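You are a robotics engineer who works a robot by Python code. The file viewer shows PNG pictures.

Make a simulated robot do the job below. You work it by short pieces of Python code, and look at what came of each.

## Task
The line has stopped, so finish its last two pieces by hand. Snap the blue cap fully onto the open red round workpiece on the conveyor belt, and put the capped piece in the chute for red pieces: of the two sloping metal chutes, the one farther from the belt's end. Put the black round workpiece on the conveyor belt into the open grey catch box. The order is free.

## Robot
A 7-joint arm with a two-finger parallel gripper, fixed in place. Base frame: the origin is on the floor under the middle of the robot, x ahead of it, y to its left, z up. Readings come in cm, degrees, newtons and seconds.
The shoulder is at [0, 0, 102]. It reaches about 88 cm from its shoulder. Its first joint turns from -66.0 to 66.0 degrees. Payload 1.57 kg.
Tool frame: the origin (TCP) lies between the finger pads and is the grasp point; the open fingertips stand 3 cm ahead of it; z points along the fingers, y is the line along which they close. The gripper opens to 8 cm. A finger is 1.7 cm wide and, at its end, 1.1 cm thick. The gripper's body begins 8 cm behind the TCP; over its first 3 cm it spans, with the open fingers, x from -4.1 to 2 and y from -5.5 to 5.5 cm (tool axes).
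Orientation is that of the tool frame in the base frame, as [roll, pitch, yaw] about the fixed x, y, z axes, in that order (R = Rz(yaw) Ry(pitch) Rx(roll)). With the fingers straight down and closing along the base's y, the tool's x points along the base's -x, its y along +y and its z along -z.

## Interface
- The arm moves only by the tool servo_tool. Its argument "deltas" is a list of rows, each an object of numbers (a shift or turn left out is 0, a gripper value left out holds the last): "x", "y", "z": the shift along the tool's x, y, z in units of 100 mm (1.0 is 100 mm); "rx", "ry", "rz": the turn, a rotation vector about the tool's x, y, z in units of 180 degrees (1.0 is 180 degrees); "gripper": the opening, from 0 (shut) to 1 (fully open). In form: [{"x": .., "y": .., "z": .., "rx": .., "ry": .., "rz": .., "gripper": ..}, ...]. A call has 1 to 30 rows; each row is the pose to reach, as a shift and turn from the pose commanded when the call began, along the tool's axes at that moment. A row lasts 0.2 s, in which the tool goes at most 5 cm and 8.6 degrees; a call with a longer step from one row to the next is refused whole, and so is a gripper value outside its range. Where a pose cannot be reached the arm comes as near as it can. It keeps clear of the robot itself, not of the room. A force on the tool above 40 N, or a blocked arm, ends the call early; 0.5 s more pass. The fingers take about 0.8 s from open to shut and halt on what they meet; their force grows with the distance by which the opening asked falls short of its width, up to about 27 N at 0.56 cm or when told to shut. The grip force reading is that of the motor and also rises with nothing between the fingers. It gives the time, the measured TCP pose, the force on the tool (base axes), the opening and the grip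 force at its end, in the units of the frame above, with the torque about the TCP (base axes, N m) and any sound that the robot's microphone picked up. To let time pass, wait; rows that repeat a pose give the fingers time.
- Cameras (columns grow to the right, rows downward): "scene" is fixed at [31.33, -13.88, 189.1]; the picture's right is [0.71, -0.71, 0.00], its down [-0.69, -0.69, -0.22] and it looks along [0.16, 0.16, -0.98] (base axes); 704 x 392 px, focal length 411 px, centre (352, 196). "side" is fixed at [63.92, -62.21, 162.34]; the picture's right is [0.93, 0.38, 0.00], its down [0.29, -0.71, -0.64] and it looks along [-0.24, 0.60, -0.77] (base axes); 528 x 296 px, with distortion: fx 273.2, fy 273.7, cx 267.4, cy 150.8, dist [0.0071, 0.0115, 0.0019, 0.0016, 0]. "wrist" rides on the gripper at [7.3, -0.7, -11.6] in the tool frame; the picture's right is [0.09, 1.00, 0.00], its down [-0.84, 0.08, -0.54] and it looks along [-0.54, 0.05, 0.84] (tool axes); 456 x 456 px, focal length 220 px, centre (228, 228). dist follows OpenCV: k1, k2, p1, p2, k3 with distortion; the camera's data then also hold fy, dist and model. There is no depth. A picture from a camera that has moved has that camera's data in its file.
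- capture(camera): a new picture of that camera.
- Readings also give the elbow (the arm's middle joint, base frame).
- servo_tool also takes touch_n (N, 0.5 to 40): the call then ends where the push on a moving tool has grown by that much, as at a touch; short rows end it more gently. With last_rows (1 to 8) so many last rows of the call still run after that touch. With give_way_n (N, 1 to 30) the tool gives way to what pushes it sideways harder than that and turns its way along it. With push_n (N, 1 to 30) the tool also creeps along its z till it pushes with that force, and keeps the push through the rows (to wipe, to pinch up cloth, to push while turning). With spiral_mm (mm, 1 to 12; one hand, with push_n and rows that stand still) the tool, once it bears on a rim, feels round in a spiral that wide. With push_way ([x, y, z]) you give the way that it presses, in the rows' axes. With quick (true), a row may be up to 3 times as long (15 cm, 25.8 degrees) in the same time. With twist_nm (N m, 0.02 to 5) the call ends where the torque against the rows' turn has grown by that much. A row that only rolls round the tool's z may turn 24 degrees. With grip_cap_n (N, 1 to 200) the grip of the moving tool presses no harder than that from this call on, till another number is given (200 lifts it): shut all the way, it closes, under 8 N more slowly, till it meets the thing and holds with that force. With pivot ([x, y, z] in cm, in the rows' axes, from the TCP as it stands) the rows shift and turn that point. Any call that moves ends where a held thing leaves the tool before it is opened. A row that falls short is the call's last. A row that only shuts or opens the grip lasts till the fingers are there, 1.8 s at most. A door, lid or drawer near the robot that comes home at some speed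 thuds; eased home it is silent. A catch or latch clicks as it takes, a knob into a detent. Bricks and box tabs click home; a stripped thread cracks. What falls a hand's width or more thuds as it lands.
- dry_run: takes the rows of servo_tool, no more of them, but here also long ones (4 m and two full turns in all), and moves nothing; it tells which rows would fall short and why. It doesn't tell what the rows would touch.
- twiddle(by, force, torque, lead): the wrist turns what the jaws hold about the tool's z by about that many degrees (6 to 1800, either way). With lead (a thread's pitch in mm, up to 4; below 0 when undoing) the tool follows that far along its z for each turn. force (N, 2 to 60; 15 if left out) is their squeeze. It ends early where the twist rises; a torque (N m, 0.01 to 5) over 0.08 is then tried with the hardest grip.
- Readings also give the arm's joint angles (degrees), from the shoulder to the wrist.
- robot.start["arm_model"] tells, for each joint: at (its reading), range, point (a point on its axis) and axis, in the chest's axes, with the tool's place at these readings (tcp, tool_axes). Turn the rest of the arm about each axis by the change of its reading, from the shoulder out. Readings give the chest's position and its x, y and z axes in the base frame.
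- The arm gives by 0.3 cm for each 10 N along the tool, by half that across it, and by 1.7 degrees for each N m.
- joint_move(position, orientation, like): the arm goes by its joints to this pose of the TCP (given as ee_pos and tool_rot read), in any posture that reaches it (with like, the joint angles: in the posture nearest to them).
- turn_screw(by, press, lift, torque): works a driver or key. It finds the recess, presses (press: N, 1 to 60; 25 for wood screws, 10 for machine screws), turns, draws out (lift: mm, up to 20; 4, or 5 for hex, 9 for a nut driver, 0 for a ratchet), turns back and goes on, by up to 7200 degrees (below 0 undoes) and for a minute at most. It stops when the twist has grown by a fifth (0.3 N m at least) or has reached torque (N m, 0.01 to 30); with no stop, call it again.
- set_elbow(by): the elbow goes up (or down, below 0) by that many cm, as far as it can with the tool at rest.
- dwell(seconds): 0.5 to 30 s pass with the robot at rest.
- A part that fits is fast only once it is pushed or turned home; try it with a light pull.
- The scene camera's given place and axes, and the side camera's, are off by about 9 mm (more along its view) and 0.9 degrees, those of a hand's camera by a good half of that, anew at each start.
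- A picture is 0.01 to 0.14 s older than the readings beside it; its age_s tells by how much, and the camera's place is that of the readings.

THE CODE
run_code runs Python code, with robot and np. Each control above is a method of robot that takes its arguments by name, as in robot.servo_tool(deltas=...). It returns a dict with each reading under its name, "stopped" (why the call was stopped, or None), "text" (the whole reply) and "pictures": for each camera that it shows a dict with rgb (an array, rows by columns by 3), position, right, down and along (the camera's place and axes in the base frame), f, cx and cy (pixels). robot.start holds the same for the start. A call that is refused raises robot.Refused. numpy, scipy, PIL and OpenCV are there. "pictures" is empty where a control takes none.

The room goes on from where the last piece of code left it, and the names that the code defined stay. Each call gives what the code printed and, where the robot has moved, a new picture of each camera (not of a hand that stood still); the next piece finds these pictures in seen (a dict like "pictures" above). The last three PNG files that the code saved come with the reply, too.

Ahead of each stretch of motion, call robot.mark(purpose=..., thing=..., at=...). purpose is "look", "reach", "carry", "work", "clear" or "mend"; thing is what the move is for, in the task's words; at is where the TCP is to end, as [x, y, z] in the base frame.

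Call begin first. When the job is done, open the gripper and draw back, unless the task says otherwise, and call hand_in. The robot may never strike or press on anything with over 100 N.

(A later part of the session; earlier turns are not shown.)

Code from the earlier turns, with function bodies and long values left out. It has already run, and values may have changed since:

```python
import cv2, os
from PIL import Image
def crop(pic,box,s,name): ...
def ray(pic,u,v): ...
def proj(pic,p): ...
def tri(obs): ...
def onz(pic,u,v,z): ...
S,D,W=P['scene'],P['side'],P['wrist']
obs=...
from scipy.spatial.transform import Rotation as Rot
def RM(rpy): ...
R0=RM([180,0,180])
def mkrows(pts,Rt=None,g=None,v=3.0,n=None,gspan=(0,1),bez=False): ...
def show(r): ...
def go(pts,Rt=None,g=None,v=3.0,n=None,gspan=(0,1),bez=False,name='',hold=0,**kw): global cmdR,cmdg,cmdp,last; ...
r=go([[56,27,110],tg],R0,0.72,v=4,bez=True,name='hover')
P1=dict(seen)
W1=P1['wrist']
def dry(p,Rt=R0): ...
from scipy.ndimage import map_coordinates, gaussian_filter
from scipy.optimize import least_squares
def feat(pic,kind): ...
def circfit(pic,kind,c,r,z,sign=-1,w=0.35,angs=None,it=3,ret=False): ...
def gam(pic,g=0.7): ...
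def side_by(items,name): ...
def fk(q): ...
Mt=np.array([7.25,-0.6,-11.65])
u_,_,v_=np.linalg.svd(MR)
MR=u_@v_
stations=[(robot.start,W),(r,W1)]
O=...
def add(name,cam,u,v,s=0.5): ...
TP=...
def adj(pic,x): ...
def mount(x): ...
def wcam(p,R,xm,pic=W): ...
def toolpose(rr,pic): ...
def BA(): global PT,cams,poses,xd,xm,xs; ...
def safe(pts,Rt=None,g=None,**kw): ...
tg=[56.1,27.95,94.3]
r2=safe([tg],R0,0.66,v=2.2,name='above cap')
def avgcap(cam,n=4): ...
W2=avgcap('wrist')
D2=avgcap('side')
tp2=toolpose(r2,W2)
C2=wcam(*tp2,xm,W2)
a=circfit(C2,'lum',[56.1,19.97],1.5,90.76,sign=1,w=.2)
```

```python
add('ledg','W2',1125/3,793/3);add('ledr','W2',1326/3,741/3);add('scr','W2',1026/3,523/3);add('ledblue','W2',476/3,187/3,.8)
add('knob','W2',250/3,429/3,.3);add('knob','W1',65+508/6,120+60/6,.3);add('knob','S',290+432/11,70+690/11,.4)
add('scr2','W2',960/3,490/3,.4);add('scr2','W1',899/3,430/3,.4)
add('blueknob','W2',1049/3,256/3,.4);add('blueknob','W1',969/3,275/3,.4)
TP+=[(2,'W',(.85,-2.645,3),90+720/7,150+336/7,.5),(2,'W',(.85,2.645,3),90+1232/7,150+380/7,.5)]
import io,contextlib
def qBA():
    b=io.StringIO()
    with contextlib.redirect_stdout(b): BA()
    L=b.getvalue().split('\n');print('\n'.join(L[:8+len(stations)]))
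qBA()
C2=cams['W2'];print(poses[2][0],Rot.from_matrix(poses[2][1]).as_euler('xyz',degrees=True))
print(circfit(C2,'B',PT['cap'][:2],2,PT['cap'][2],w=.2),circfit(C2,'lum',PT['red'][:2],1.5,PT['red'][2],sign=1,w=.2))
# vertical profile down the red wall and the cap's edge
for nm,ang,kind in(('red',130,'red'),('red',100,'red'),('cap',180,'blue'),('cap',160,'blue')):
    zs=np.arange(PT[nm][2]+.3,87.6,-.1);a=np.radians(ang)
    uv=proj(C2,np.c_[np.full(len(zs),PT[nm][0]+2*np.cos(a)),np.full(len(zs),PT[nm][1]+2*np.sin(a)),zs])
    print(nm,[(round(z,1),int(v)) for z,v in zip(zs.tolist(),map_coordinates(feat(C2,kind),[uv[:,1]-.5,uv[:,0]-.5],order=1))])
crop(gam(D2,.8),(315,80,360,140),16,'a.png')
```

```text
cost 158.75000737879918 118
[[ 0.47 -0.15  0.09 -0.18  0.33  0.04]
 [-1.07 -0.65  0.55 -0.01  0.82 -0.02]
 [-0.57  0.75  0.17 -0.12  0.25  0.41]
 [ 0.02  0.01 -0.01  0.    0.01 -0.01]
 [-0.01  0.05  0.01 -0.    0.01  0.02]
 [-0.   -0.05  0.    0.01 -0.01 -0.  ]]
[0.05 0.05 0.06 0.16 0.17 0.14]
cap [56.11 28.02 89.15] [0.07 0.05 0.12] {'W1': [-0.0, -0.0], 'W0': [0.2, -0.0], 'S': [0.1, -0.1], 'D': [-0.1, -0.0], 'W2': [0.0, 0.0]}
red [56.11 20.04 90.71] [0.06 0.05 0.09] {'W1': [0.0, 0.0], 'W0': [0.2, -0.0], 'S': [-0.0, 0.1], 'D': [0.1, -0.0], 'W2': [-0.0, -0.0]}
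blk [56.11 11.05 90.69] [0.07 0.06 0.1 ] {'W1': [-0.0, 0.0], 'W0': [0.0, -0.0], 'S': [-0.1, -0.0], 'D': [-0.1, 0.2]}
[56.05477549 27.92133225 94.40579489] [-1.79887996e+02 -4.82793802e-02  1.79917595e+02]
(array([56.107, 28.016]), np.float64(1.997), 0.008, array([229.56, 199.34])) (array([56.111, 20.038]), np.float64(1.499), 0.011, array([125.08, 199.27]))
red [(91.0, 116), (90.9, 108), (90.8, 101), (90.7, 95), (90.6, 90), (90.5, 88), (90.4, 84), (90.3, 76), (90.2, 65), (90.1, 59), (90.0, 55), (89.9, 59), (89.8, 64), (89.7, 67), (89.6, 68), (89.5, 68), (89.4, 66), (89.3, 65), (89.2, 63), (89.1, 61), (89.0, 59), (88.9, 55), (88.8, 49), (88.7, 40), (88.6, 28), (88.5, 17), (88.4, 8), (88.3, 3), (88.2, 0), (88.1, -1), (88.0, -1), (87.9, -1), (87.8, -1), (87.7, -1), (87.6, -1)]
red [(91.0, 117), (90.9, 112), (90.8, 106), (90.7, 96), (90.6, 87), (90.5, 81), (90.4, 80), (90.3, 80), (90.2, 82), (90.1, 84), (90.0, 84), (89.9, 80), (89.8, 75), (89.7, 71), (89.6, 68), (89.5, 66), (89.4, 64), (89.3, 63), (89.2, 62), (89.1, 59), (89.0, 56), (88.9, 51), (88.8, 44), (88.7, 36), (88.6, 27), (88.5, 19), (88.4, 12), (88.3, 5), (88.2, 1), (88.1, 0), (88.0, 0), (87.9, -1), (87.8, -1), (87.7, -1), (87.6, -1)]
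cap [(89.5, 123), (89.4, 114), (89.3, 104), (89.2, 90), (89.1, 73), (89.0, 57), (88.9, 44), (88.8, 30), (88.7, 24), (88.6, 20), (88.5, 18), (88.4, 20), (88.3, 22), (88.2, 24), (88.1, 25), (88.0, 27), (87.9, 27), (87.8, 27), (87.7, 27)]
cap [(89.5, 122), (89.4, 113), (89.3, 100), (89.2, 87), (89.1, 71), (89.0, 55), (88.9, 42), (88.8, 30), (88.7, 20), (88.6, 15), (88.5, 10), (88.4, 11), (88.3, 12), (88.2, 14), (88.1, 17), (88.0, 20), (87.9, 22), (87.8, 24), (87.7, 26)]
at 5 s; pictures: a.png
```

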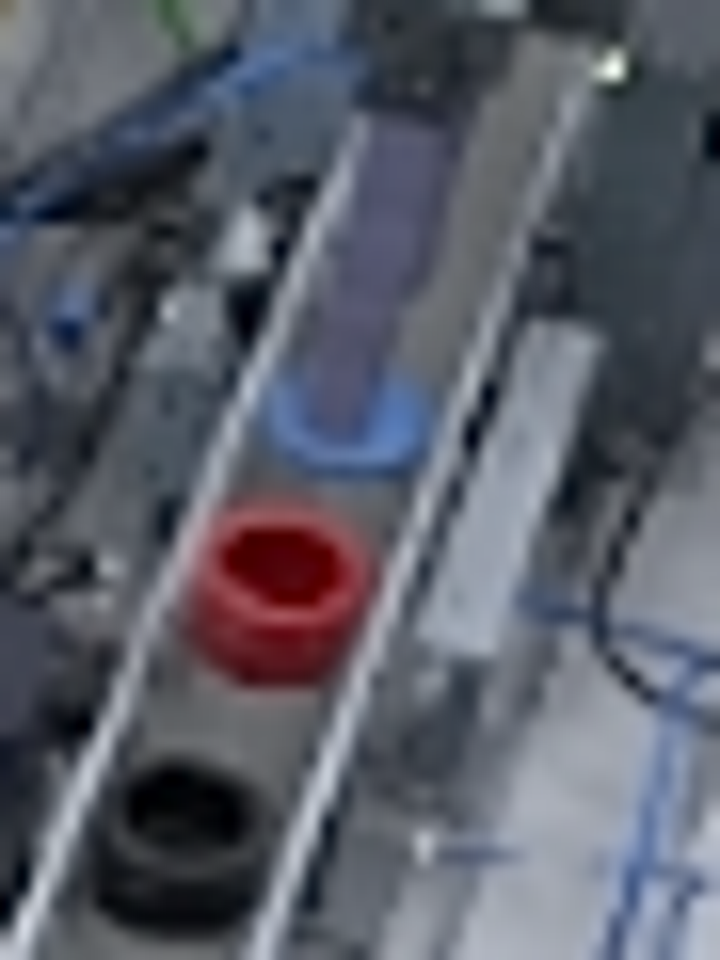

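```python
cmdp=np.array([56.06,27.92,94.38])
tg=[56.11,28.02,91.70]
robot.mark(purpose='reach',thing='blue cap',at=tg)
r3=safe([tg],R0,None,n=6,name='at cap',touch_n=3)
W3=avgcap('wrist');tp3=toolpose(r3,W3);print(tp3[0],fk(r3['joint angles'])[0])
C3=wcam(*tp3,xm,W3)
print(circfit(C3,'B',PT['cap'][:2],2,PT['cap'][2],w=.2))
crop(gam(C3,.75),(150,170,310,280),8,'a.png')
```

```text
time_s: 6.2
ee_pos: [56.21, 28.21, 91.71]
tool_rot: [-179.9, 0.0, 179.9]
ft_force: [-0.8, -0.3, 1.5]
moment: [0.07, 0.0, 0.01]
gripper_width: 5.29
finger_force: 0.0
joint angles: [-26.7, 59.4, 5.7, 35.9, -0.1, 79.2, 26.8]
elbow: [30.23, 15.15, 116.38]
joints allow a turn about the tool's z of: [140.0, -200.0]
chest position: [-0.11, -0.02, 102.01]
chest axes: [[1.0, 0.0, 0.0], [0.0, 1.0, 0.0], [0.0, 0.0, 1.0]]
[56.20327687 28.24281951 91.75626838] [56.16471778 28.20443551 91.76965083]
(array([56.074, 28.064]), np.float64(1.981), 0.009, array([226.16, 212.14]))
at 6 s; pictures: scene, wrist, side, a.png
```

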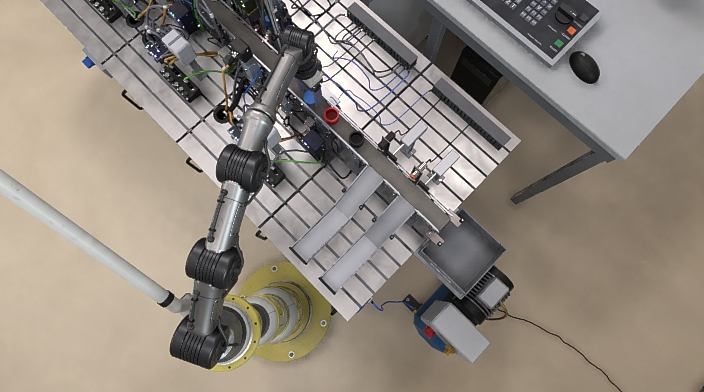

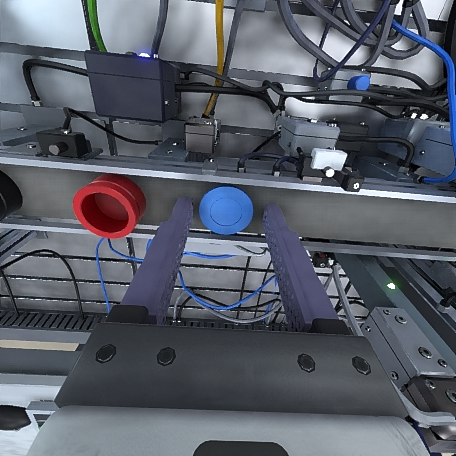

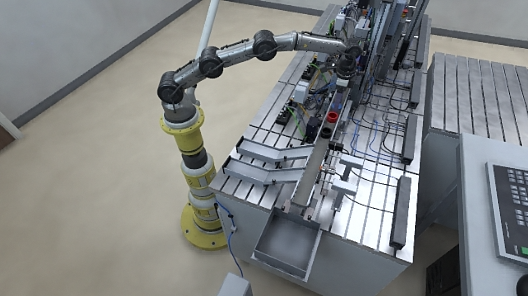

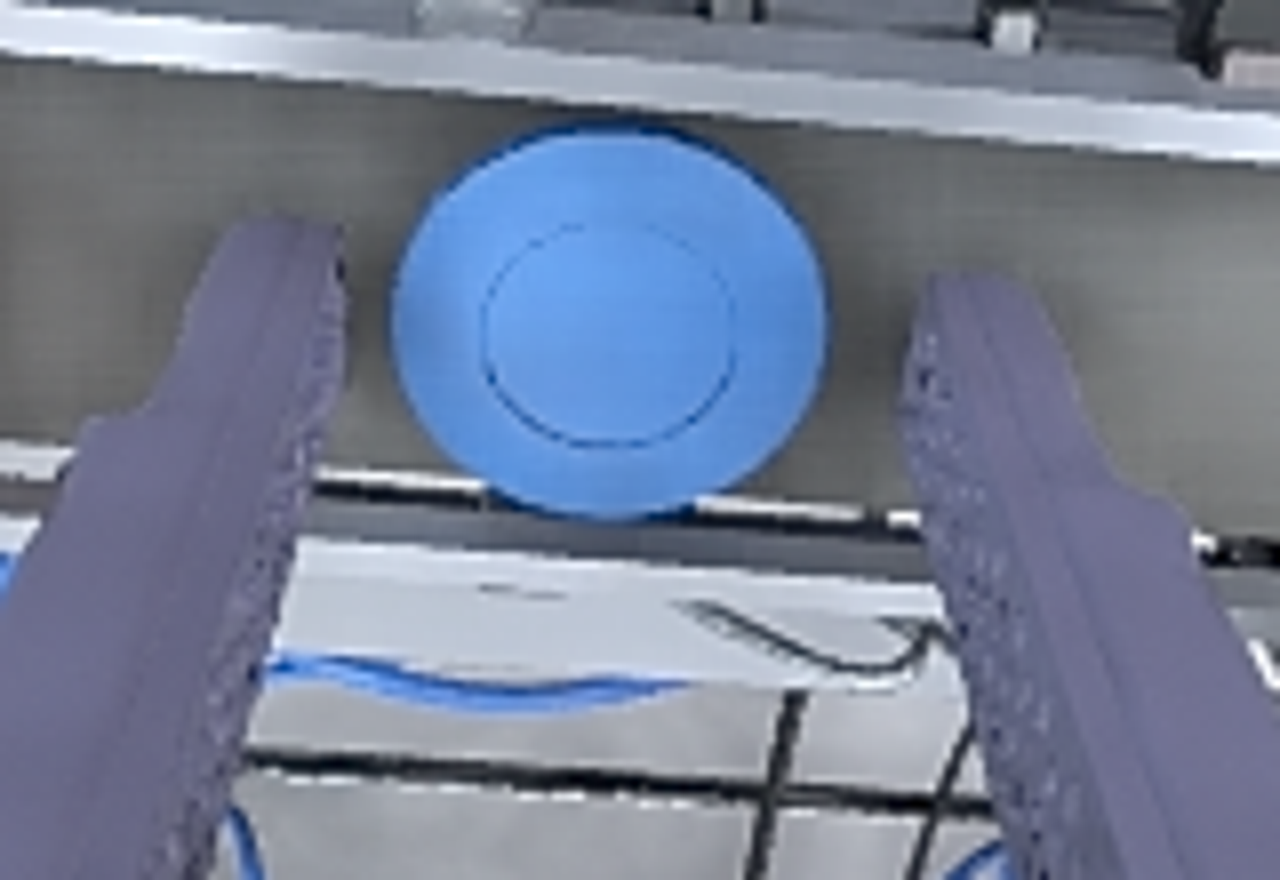

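```python
d=robot.dwell(seconds=0.5);print(d['text'])
print(circfit(C3,'lum',PT['red'][:2],1.5,PT['red'][2],sign=1,w=.2))
for k in ('B','G','lum','blue'):
  for C in (cams['W1'],C2,C3): print(k,circfit(C,k,PT['cap'][:2],2,89.1,w=.2))
print(tri([(C3,226.16,212.14),(C2,229.56,199.34),(cams['W1'],240.93,168.76),(cams['W0'],313.21,232.07)]))
```

```text
time_s: 6.7
ee_pos: [56.21, 28.2, 91.71]
tool_rot: [-179.9, 0.0, 179.9]
ft_force: [-0.3, -0.1, 1.4]
mean force: [-0.44, -0.04, 1.54]
moment: [0.06, -0.03, 0.01]
gripper_width: 5.29
finger_force: 0.1
joint angles: [-26.7, 59.4, 5.7, 35.9, 0.0, 79.2, 26.7]
elbow: [30.23, 15.15, 116.38]
chest position: [-0.11, -0.02, 102.01]
chest axes: [[1.0, 0.0, 0.0], [0.0, 1.0, 0.0], [0.0, 0.0, 1.0]]
(array([56.076, 20.154]), np.float64(1.476), 0.011, array([105.19, 213.78]))
B (array([56.125, 28.025]), np.float64(2.01), 0.009, array([240.93, 168.75]))
B (array([56.132, 28.019]), np.float64(2.003), 0.008, array([229.56, 199.34]))
B (array([56.102, 28.066]), np.float64(1.988), 0.009, array([226.16, 212.14]))
G (array([56.125, 28.026]), np.float64(2.007), 0.011, array([240.94, 168.75]))
G (array([56.134, 28.021]), np.float64(2.0), 0.01, array([229.59, 199.37]))
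G (array([56.103, 28.064]), np.float64(1.986), 0.009, array([226.14, 212.15]))
lum (array([56.125, 28.026]), np.float64(2.008), 0.011, array([240.94, 168.75]))
lum (array([56.134, 28.021]), np.float64(2.0), 0.01, array([229.59, 199.37]))
lum (array([56.103, 28.064]), np.float64(1.986), 0.009, array([226.14, 212.15]))
blue (array([56.118, 28.022]), np.float64(2.022), 0.006, array([240.91, 168.69]))
blue (array([56.118, 28.015]), np.float64(2.018), 0.012, array([229.53, 199.19]))
blue (array([56.089, 28.062]), np.float64(2.0), 0.009, array([226.13, 211.97]))
(array([56.15, 28.04, 89.06]), [0.04, 0.02, 0.01, 0.03])
at 7 s; pictures: scene, wrist, side
```

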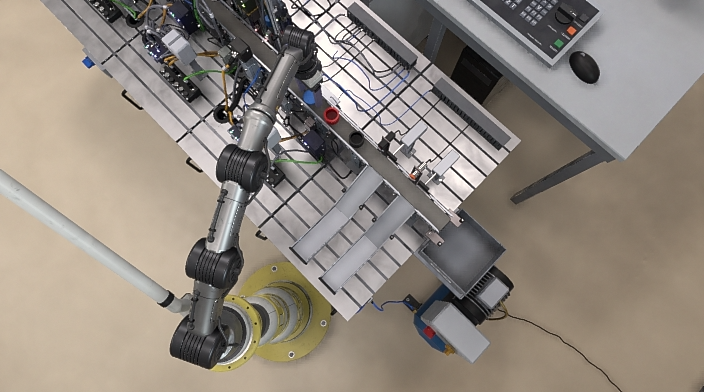

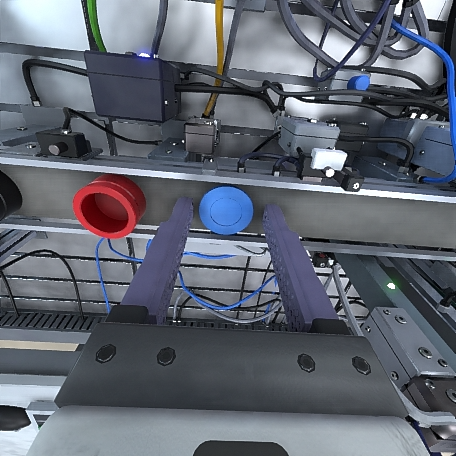

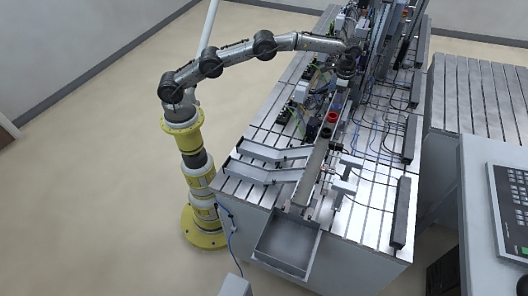

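```python
def edge_line(pic,p0,p1,w=2.5):
    # subpixel offset of an edge near the segment p0-p1 (luminance)
    F=feat(pic,'lum');out=[]
    for v in np.arange(np.ceil(p0[1])+.5,p1[1],1):
        u0=p0[0]+(p1[0]-p0[0])*(v-p0[1])/(p1[1]-p0[1]);i0=int(round(u0))
        row=F[int(v),i0-3:i0+3];g=np.diff(row);us=np.arange(i0-2,i0+3)
        k=np.argmax(abs(g));gg=np.clip(g*np.sign(g[k]),0,None);m=abs(np.arange(5)-k)<=1
        out.append((v,round(float((gg*m*us).sum()/(gg*m).sum()),2),int(g[k])))
    return out
res={}
for nm,pic,wd,L,Rr in(('W0',W,8.01,((174,198),(174.9,214)),((283,207),(279.8,223))),('W1',W1,6.18,((186.7,199),(187,215)),((271,206),(268,222))),('W2',W2,5.29,((192.9,200),(193,215)),((265.8,206),(263,222))),('W3',W3,5.29,((192.9,200),(193,215)),((265.8,206),(263,222)))):
    print(nm);print(' L',[(float(a),b,c) for a,b,c in edge_line(pic,*L)]);print(' R',[(float(a),b,c) for a,b,c in edge_line(pic,*Rr)])
side_by([(gam(W),(155,190,185,230),11),(gam(W),(272,197,302,237),11),(gam(W3),(173,190,203,230),11),(gam(W3),(255,197,285,237),11)],'a.png')
D3=avgcap('side');S3=avgcap('scene')
side_by([(gam(D3),(320,85,355,135),18),(gam(S3),(295,75,340,125),18)],'b.png')
```

```text
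W0
 L [(198.5, 174.52, 84), (199.5, 174.67, 107), (200.5, 174.75, 115), (201.5, 175.0, 164), (202.5, 175.0, 162), (203.5, 175.0, 175), (204.5, 175.0, 164), (205.5, 175.0, 170), (206.5, 175.0, 172), (207.5, 175.0, 162), (208.5, 175.0, 154), (209.5, 175.19, -25), (210.5, 175.08, 49), (211.5, 175.01, 53), (212.5, 175.09, 56), (213.5, 175.0, 47)]
 R [(207.5, 282.96, 37), (208.5, 282.6, 23), (209.5, 282.03, 39), (210.5, 282.0, 94), (211.5, 282.0, 20), (212.5, 283.0, -12), (213.5, 281.47, 13), (214.5, 281.96, 28), (215.5, 282.0, 26), (216.5, 279.91, 11), (217.5, 279.16, -44), (218.5, 280.0, -159), (219.5, 279.91, -131), (220.5, 279.26, 18), (221.5, 278.98, 48), (222.5, 280.0, -39)]
W1
 L [(199.5, 187.07, 96), (200.5, 186.91, 99), (201.5, 186.93, -46), (202.5, 187.18, -59), (203.5, 188.26, -14), (204.5, 186.88, 152), (205.5, 187.0, 174), (206.5, 187.0, 183), (207.5, 186.92, 162), (208.5, 186.95, 151), (209.5, 187.0, 169), (210.5, 186.97, 175), (211.5, 186.99, 170), (212.5, 186.96, 141), (213.5, 187.04, 146), (214.5, 187.16, 70)]
 R [(206.5, 271.25, -113), (207.5, 271.01, -101), (208.5, 270.56, 26), (209.5, 270.31, 29), (210.5, 270.0, -74), (211.5, 270.04, -172), (212.5, 269.9, -151), (213.5, 269.89, -138), (214.5, 269.26, -113), (215.5, 269.24, -139), (216.5, 269.0, -186), (217.5, 269.0, -165), (218.5, 268.62, -99), (219.5, 268.14, -137), (220.5, 268.0, -186), (221.5, 268.0, -155)]
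W2
 L [(200.5, 192.45, 16), (201.5, 192.71, 23), (202.5, 193.19, 46), (203.5, 192.0, -75), (204.5, 193.05, 85), (205.5, 193.0, 50), (206.5, 193.0, 27), (207.5, 193.2, 19), (208.5, 192.87, 14), (209.5, 193.0, 31), (210.5, 192.98, 35), (211.5, 193.03, 16), (212.5, 192.97, 18), (213.5, 192.9, 9), (214.5, 193.0, 63)]
 R [(206.5, 265.22, -16), (207.5, 265.08, -24), (208.5, 265.1, -21), (209.5, 264.99, -16), (210.5, 264.16, -18), (211.5, 264.14, -12), (212.5, 265.83, 32), (213.5, 264.0, -16), (214.5, 263.55, -6), (215.5, 263.31, -15), (216.5, 264.67, -17), (217.5, 266.0, 49), (218.5, 266.0, 34), (219.5, 263.33, 12), (220.5, 262.32, -124), (221.5, 262.06, -134)]
W3
 L [(200.5, 193.0, -11), (201.5, 193.24, -8), (202.5, 192.0, -27), (203.5, 192.0, -61), (204.5, 192.0, -69), (205.5, 192.39, -25), (206.5, 193.0, -47), (207.5, 193.44, -23), (208.5, 193.17, -40), (209.5, 193.16, -34), (210.5, 193.0, -32), (211.5, 193.0, -48), (212.5, 193.13, -31), (213.5, 193.15, -33), (214.5, 193.09, -33)]
 R [(206.5, 267.11, 13), (207.5, 264.98, 13), (208.5, 264.65, 11), (209.5, 264.47, 10), (210.5, 263.93, 21), (211.5, 264.0, 33), (212.5, 264.0, 45), (213.5, 263.89, 46), (214.5, 263.54, 26), (215.5, 263.0, 32), (216.5, 263.0, 37), (217.5, 266.0, 63), (218.5, 266.0, 49), (219.5, 262.73, 22), (220.5, 262.13, 9), (221.5, 265.0, 18)]
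at 7 s; pictures: a.png, b.png
```

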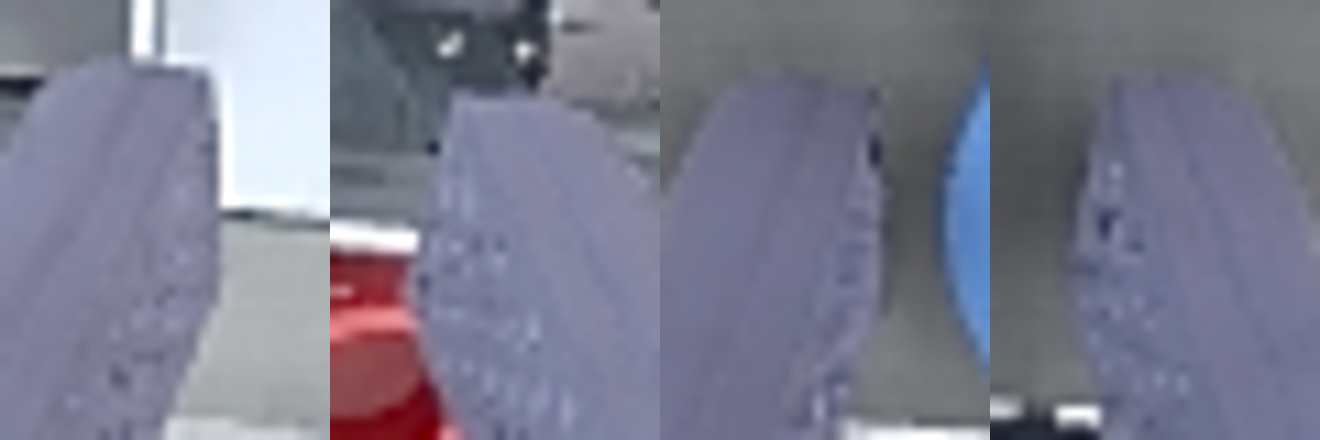

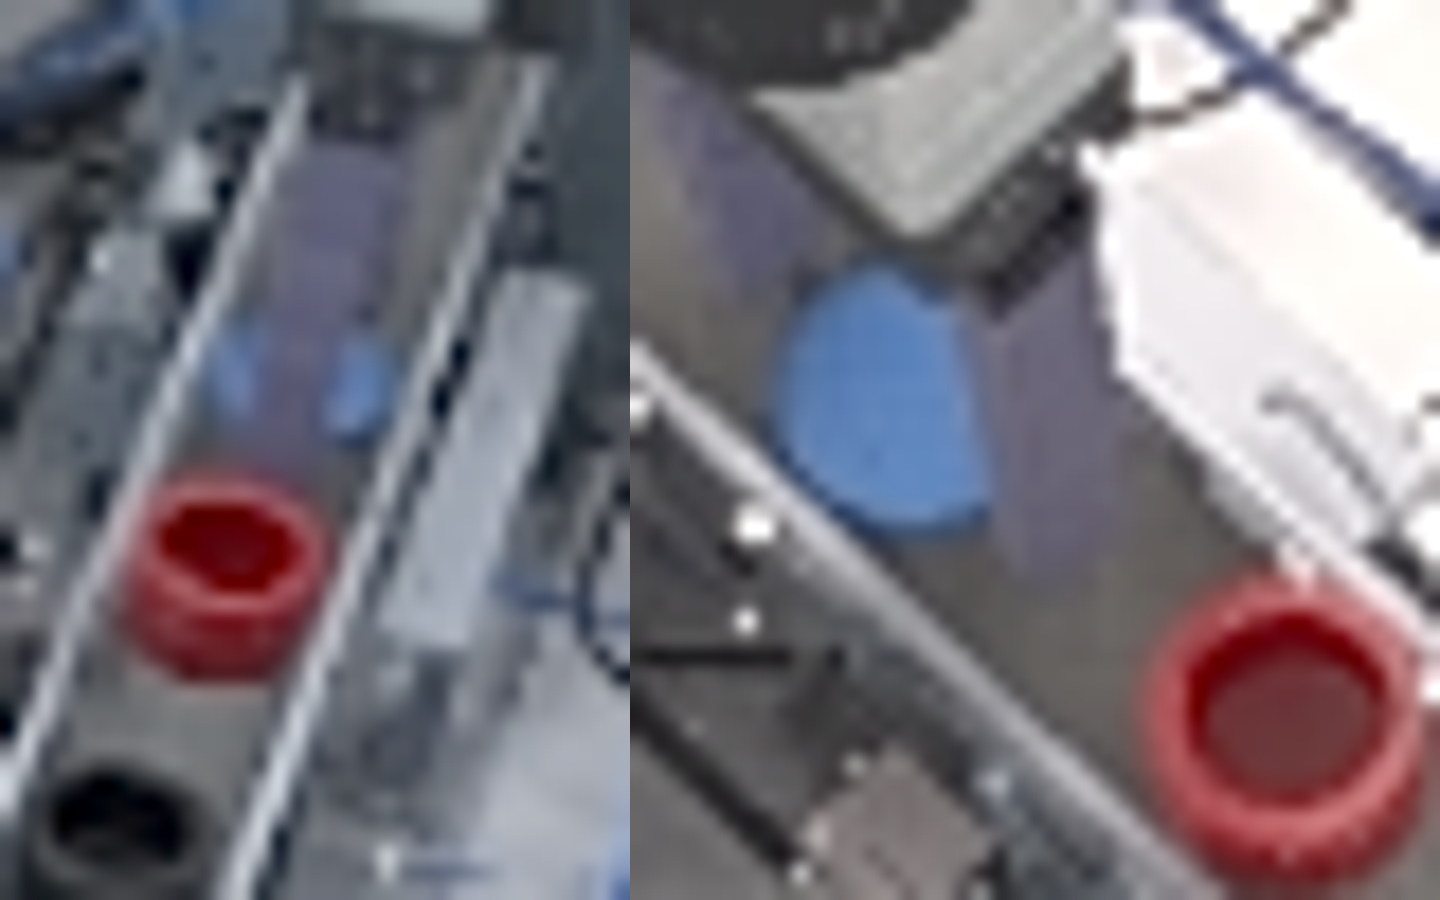

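```python
cmdp=np.array([56.19,28.21,91.70])
tg=[56.09,28.07,91.82]
robot.mark(purpose='reach',thing='blue cap',at=tg)
d=R0.T@(np.array(tg)-cmdp)/10
row=dict(x=d[0],y=d[1],z=d[2])
r4=robot.servo_tool(deltas=[dict(row,gripper=0.6),dict(row,gripper=0.0)],grip_cap_n=7);print(r4['text'])
cmdp=np.array(tg);cmdg=0.0
W4=avgcap('wrist');tp4=toolpose(r4,W4);print(tp4[0],fk(r4['joint angles'])[0])
C4=wcam(*tp4,xm,W4)
print(circfit(C4,'B',PT['cap'][:2],2,89.05,w=.2))
crop(gam(C4,.75),(150,170,310,280),8,'a.png')
```

```text
time_s: 8.2
ee_pos: [56.09, 28.04, 91.79]
tool_rot: [180.0, 0.0, -180.0]
ft_force: [-0.3, 0.5, 0.7]
moment: [-0.01, 0.05, 0.02]
gripper_width: 3.93
finger_force: 6.8
joint angles: [-26.6, 58.1, 6.5, 37.4, 0.0, 78.1, 26.6]
elbow: [30.08, 14.93, 117.22]
joints allow a turn about the tool's z of: [140.0, -190.0]
chest position: [-0.11, -0.02, 102.01]
chest axes: [[1.0, 0.0, 0.0], [0.0, 1.0, 0.0], [0.0, 0.0, 1.0]]
[56.0886262  28.03559617 91.80692469] [55.9494067  28.01629776 91.77779696]
(array([56.245, 28.071]), np.float64(2.006), 0.012, array([228.62, 214.72]))
at 8 s; pictures: scene, wrist, side, a.png
```

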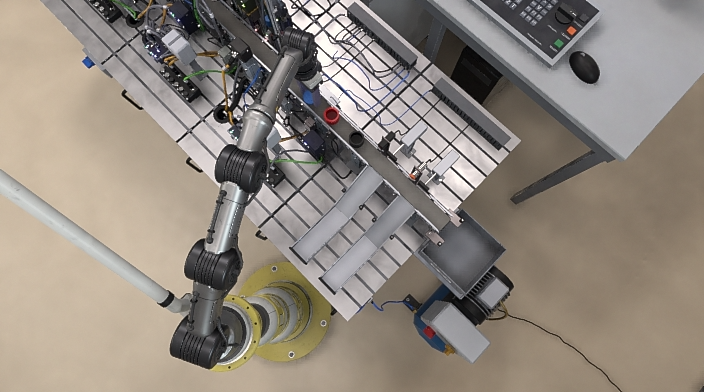

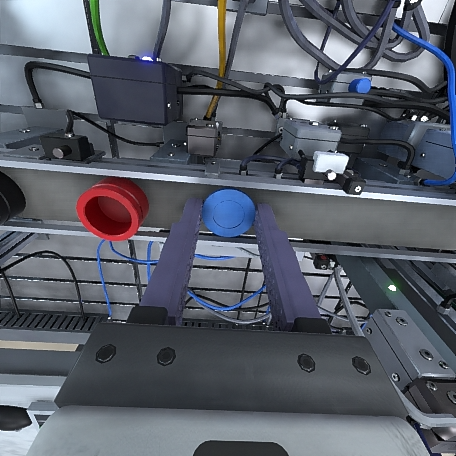

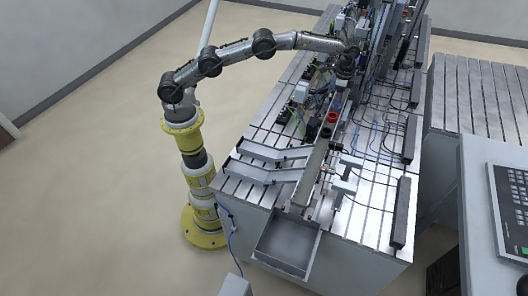

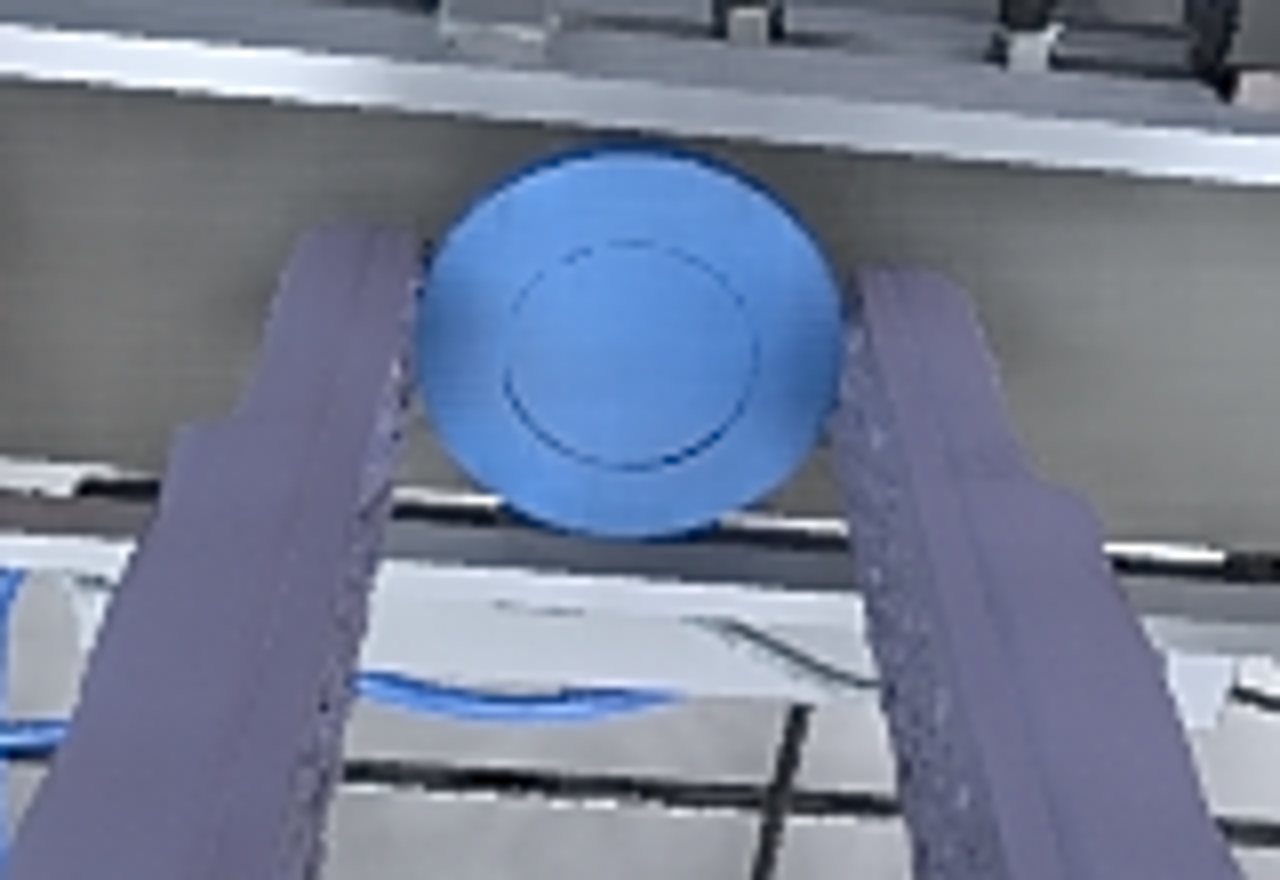

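```python
print(circfit(C4,'lum',PT['red'][:2],1.5,90.62,sign=1,w=.2))
tg=[56.07,20.08,95.0]
robot.mark(purpose='carry',thing='blue cap',at=tg)
pts=[[56.09,28.07,96.5],[56.08,26.5,96.5],[56.07,20.08,96.5],tg]
print(mkrows(pts,R0,None,v=2,bez=True)[1].round(2))
r5=safe(pts,R0,None,v=2,bez=True,name='over red')
W5=avgcap('wrist');tp5=toolpose(r5,W5);print(tp5[0],fk(r5['joint angles'])[0])
C5=wcam(*tp5,xm,W5)
print(circfit(C5,'B',tp5[0][:2]+[.15,0],2,tp5[0][2]-2.73,w=.2))
crop(gam(C5,.75),(170,160,290,260),10,'a.png')
D5=avgcap('side');S5=avgcap('scene')
side_by([(gam(D5),(315,90,350,140),18),(gam(S5),(310,85,355,135),18)],'b.png')
```

```text
(array([56.242, 20.058]), np.float64(1.493), 0.009, array([108.57, 216.67]))
[[56.09 28.07 92.21]
 [56.09 27.99 93.24]
 [56.09 27.56 94.68]
 [56.08 26.22 95.81]
 [56.08 24.39 96.17]
 [56.07 22.61 96.12]
 [56.07 21.13 95.83]
 [56.07 20.23 95.35]
 [56.07 20.08 95.  ]]
time_s: 10.5
ee_pos: [55.92, 20.11, 94.95]
tool_rot: [180.0, 0.0, -180.0]
ft_force: [0.1, 0.6, -0.8]
moment: [-0.04, -0.03, -0.03]
gripper_width: 3.92
finger_force: 6.6
joint angles: [-19.7, 47.3, 10.4, 47.7, 0.0, 74.7, 19.7]
elbow: [28.84, 10.33, 121.96]
joints allow a turn about the tool's z of: [150.0, -190.0]
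chest position: [-0.11, -0.02, 102.01]
chest axes: [[1.0, 0.0, 0.0], [0.0, 1.0, 0.0], [0.0, 0.0, 1.0]]
[55.96054567 20.04389135 94.95387535] [55.97106817 20.03932051 94.94396717]
(array([56.026, 20.061]), np.float64(2.045), 0.031, array([228.51, 213.84]))
at 10 s; pictures: scene, wrist, side, a.png, b.png
```

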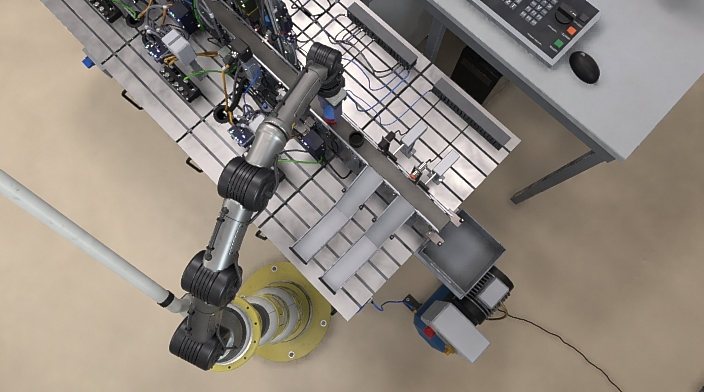

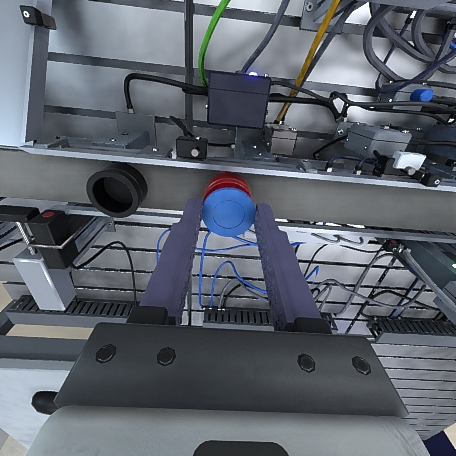

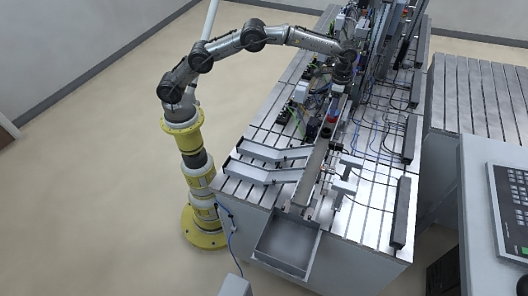

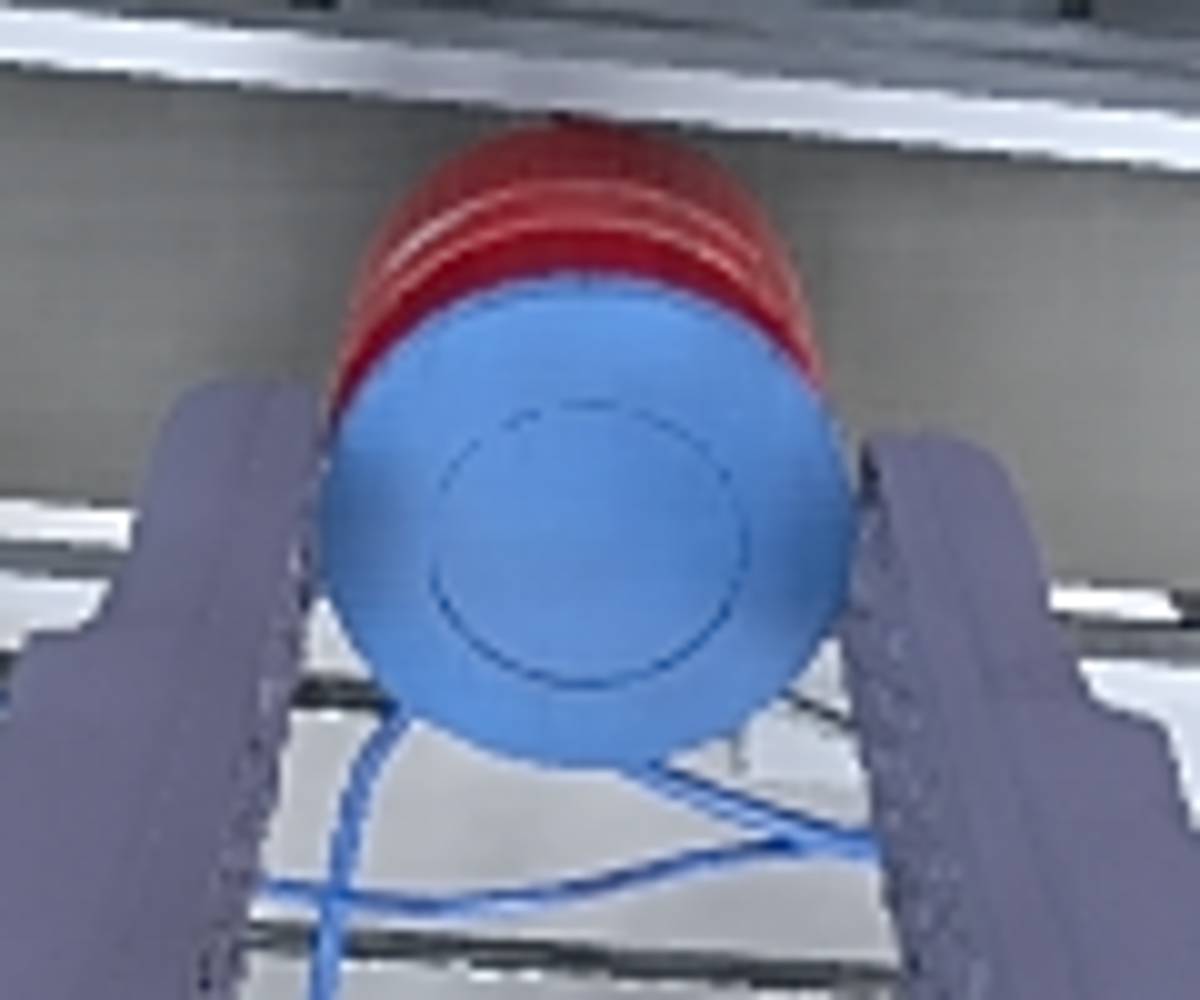

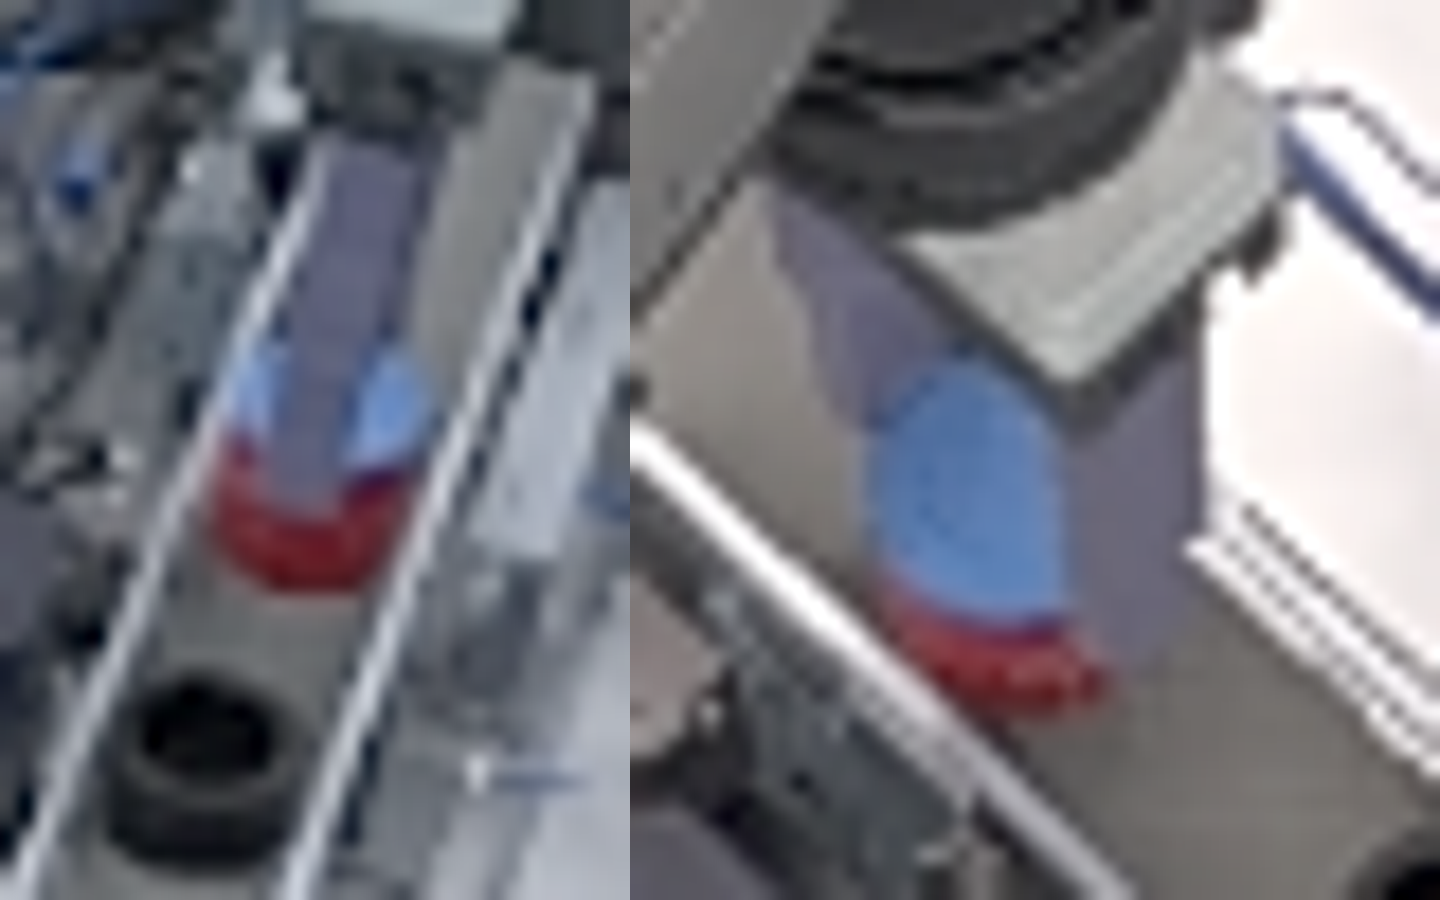

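```python
for z in (90.5,90.6,90.7):
    print(z,'blk',circfit(C5,'lum',PT['blk'][:2],1.5,z,sign=1,w=.2))
    a,uv=circfit(C5,'R',[56.15,20.04],2.0,z,sign=1,w=.15,angs=np.arange(110,251,4),it=1,ret=True)
    E=np.array([onz(C5,u,v,z)[:2] for u,v in uv]);s=least_squares(lambda q:np.linalg.norm(E-q,axis=1)-2.0,[56.1,20]);print('  red',a,s.x)
def overlay(C,box,s,circs,name):
    im=np.array(Image.fromarray(gam(C,.8)).crop(box).resize(((box[2]-box[0])*s,(box[3]-box[1])*s),Image.BICUBIC))
    for c,rad,col in circs:
        a=np.radians(np.arange(0,360,4));uv=(proj(C,np.c_[c[0]+rad*np.cos(a),c[1]+rad*np.sin(a),np.full(len(a),c[2])])-box[:2])*s
        for u,v in uv: cv2.circle(im,(int(u),int(v)),1,col,-1)
    Image.fromarray(im).save(name)
capT=tp4[1].T@(np.array([56.225,28.07,89.09])-tp4[0]);capW=tp5[0]+tp5[1]@capT;print(capT,capW)
overlay(C5,(185,160,275,250),12,[(capW,2,(255,255,0)),((capW[0],capW[1],90.62),2,(0,255,0))],'a.png')
```

```text
90.5 blk (array([56.167, 10.931]), np.float64(1.515), 0.015, array([112.94, 195.69]))
  red (array([56.189, 20.034]), np.float64(1.931), 0.018, array([227.9 , 205.34])) [56.27043956 20.03406627]
90.6 blk (array([56.117, 10.983]), np.float64(1.506), 0.016, array([112.94, 195.69]))
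  red (array([56.157, 20.019]), np.float64(1.931), 0.021, array([227.75, 205.52])) [56.2389219  20.02021521]
90.7 blk (array([56.068, 11.035]), np.float64(1.496), 0.015, array([112.94, 195.69]))
  red (array([56.118, 20.015]), np.float64(1.92), 0.016, array([227.75, 205.64])) [56.21198663 20.01483366]
[-0.13284534  0.02800199  2.71717302] [56.09362485 20.07669558 92.23676751]
at 10 s; pictures: a.png
```

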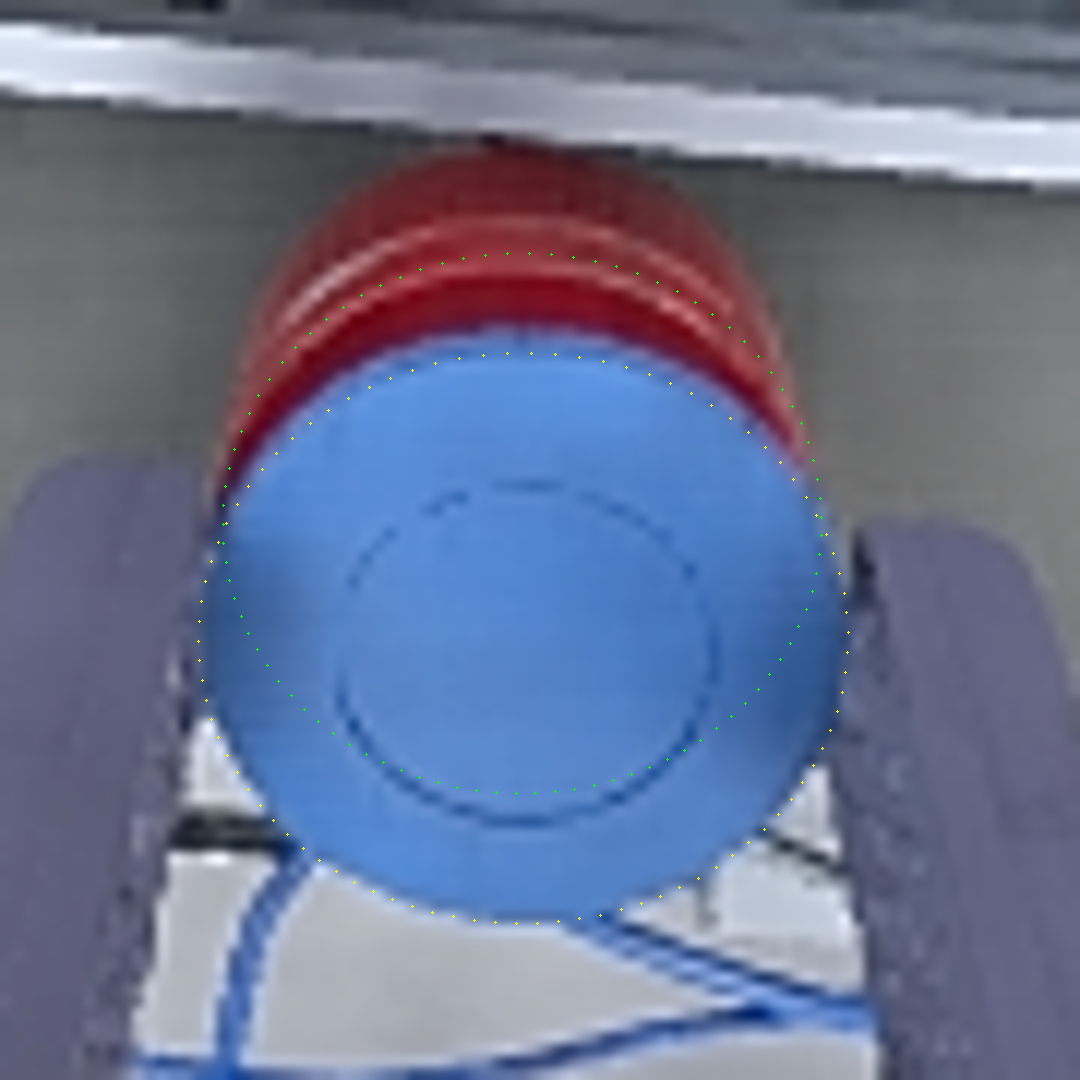

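```python
cmdp=np.array([55.96,20.04,94.96])
tg=[55.97,19.99,93.55]
robot.mark(purpose='carry',thing='blue cap',at=tg)
r6=safe([tg],R0,None,n=10,name='set cap',touch_n=4)
def look(rr,box=(185,165,275,255)):
    Wn=avgcap('wrist');tp=toolpose(rr,Wn);print(tp[0].round(2),fk(rr['joint angles'])[0].round(2))
    C=wcam(*tp,xm,Wn);crop(gam(C,.8),box,1080//(box[2]-box[0]),'a.png')
    Dn=avgcap('side');Sn=avgcap('scene')
    side_by([(gam(Dn),(315,90,350,140),18),(gam(Sn),(310,85,355,135),18)],'b.png')
    return C,tp,Dn,Sn
C6,tp6,D6,S6=look(r6)
print(circfit(C6,'lum',PT['blk'][:2],1.5,90.65,sign=1,w=.2))
```

```text
time_s: 12.7
ee_pos: [56.09, 20.05, 94.1]
tool_rot: [180.0, 0.0, -180.0]
ft_force: [-0.2, -0.9, 0.8]
moment: [0.02, 0.03, 0.01]
gripper_width: 3.92
finger_force: 6.7
joint angles: [-19.6, 47.6, 10.9, 48.0, 0.0, 73.6, 19.6]
elbow: [29.4, 10.48, 121.46]
joints allow a turn about the tool's z of: [150.0, -190.0]
chest position: [-0.11, -0.02, 102.01]
chest axes: [[1.0, 0.0, 0.0], [0.0, 1.0, 0.0], [0.0, 0.0, 1.0]]
stopped in row 9: the force on the tool changed by as much as was asked; the commanded pose now lies on the row's line, as far along as the tool got
[56.12 20.08 94.09] [56.07 19.96 94.08]
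(array([56.16 , 11.134]), np.float64(1.497), 0.013, array([108.85, 199.4 ]))
at 13 s; pictures: scene, wrist, side, a.png, b.png
```

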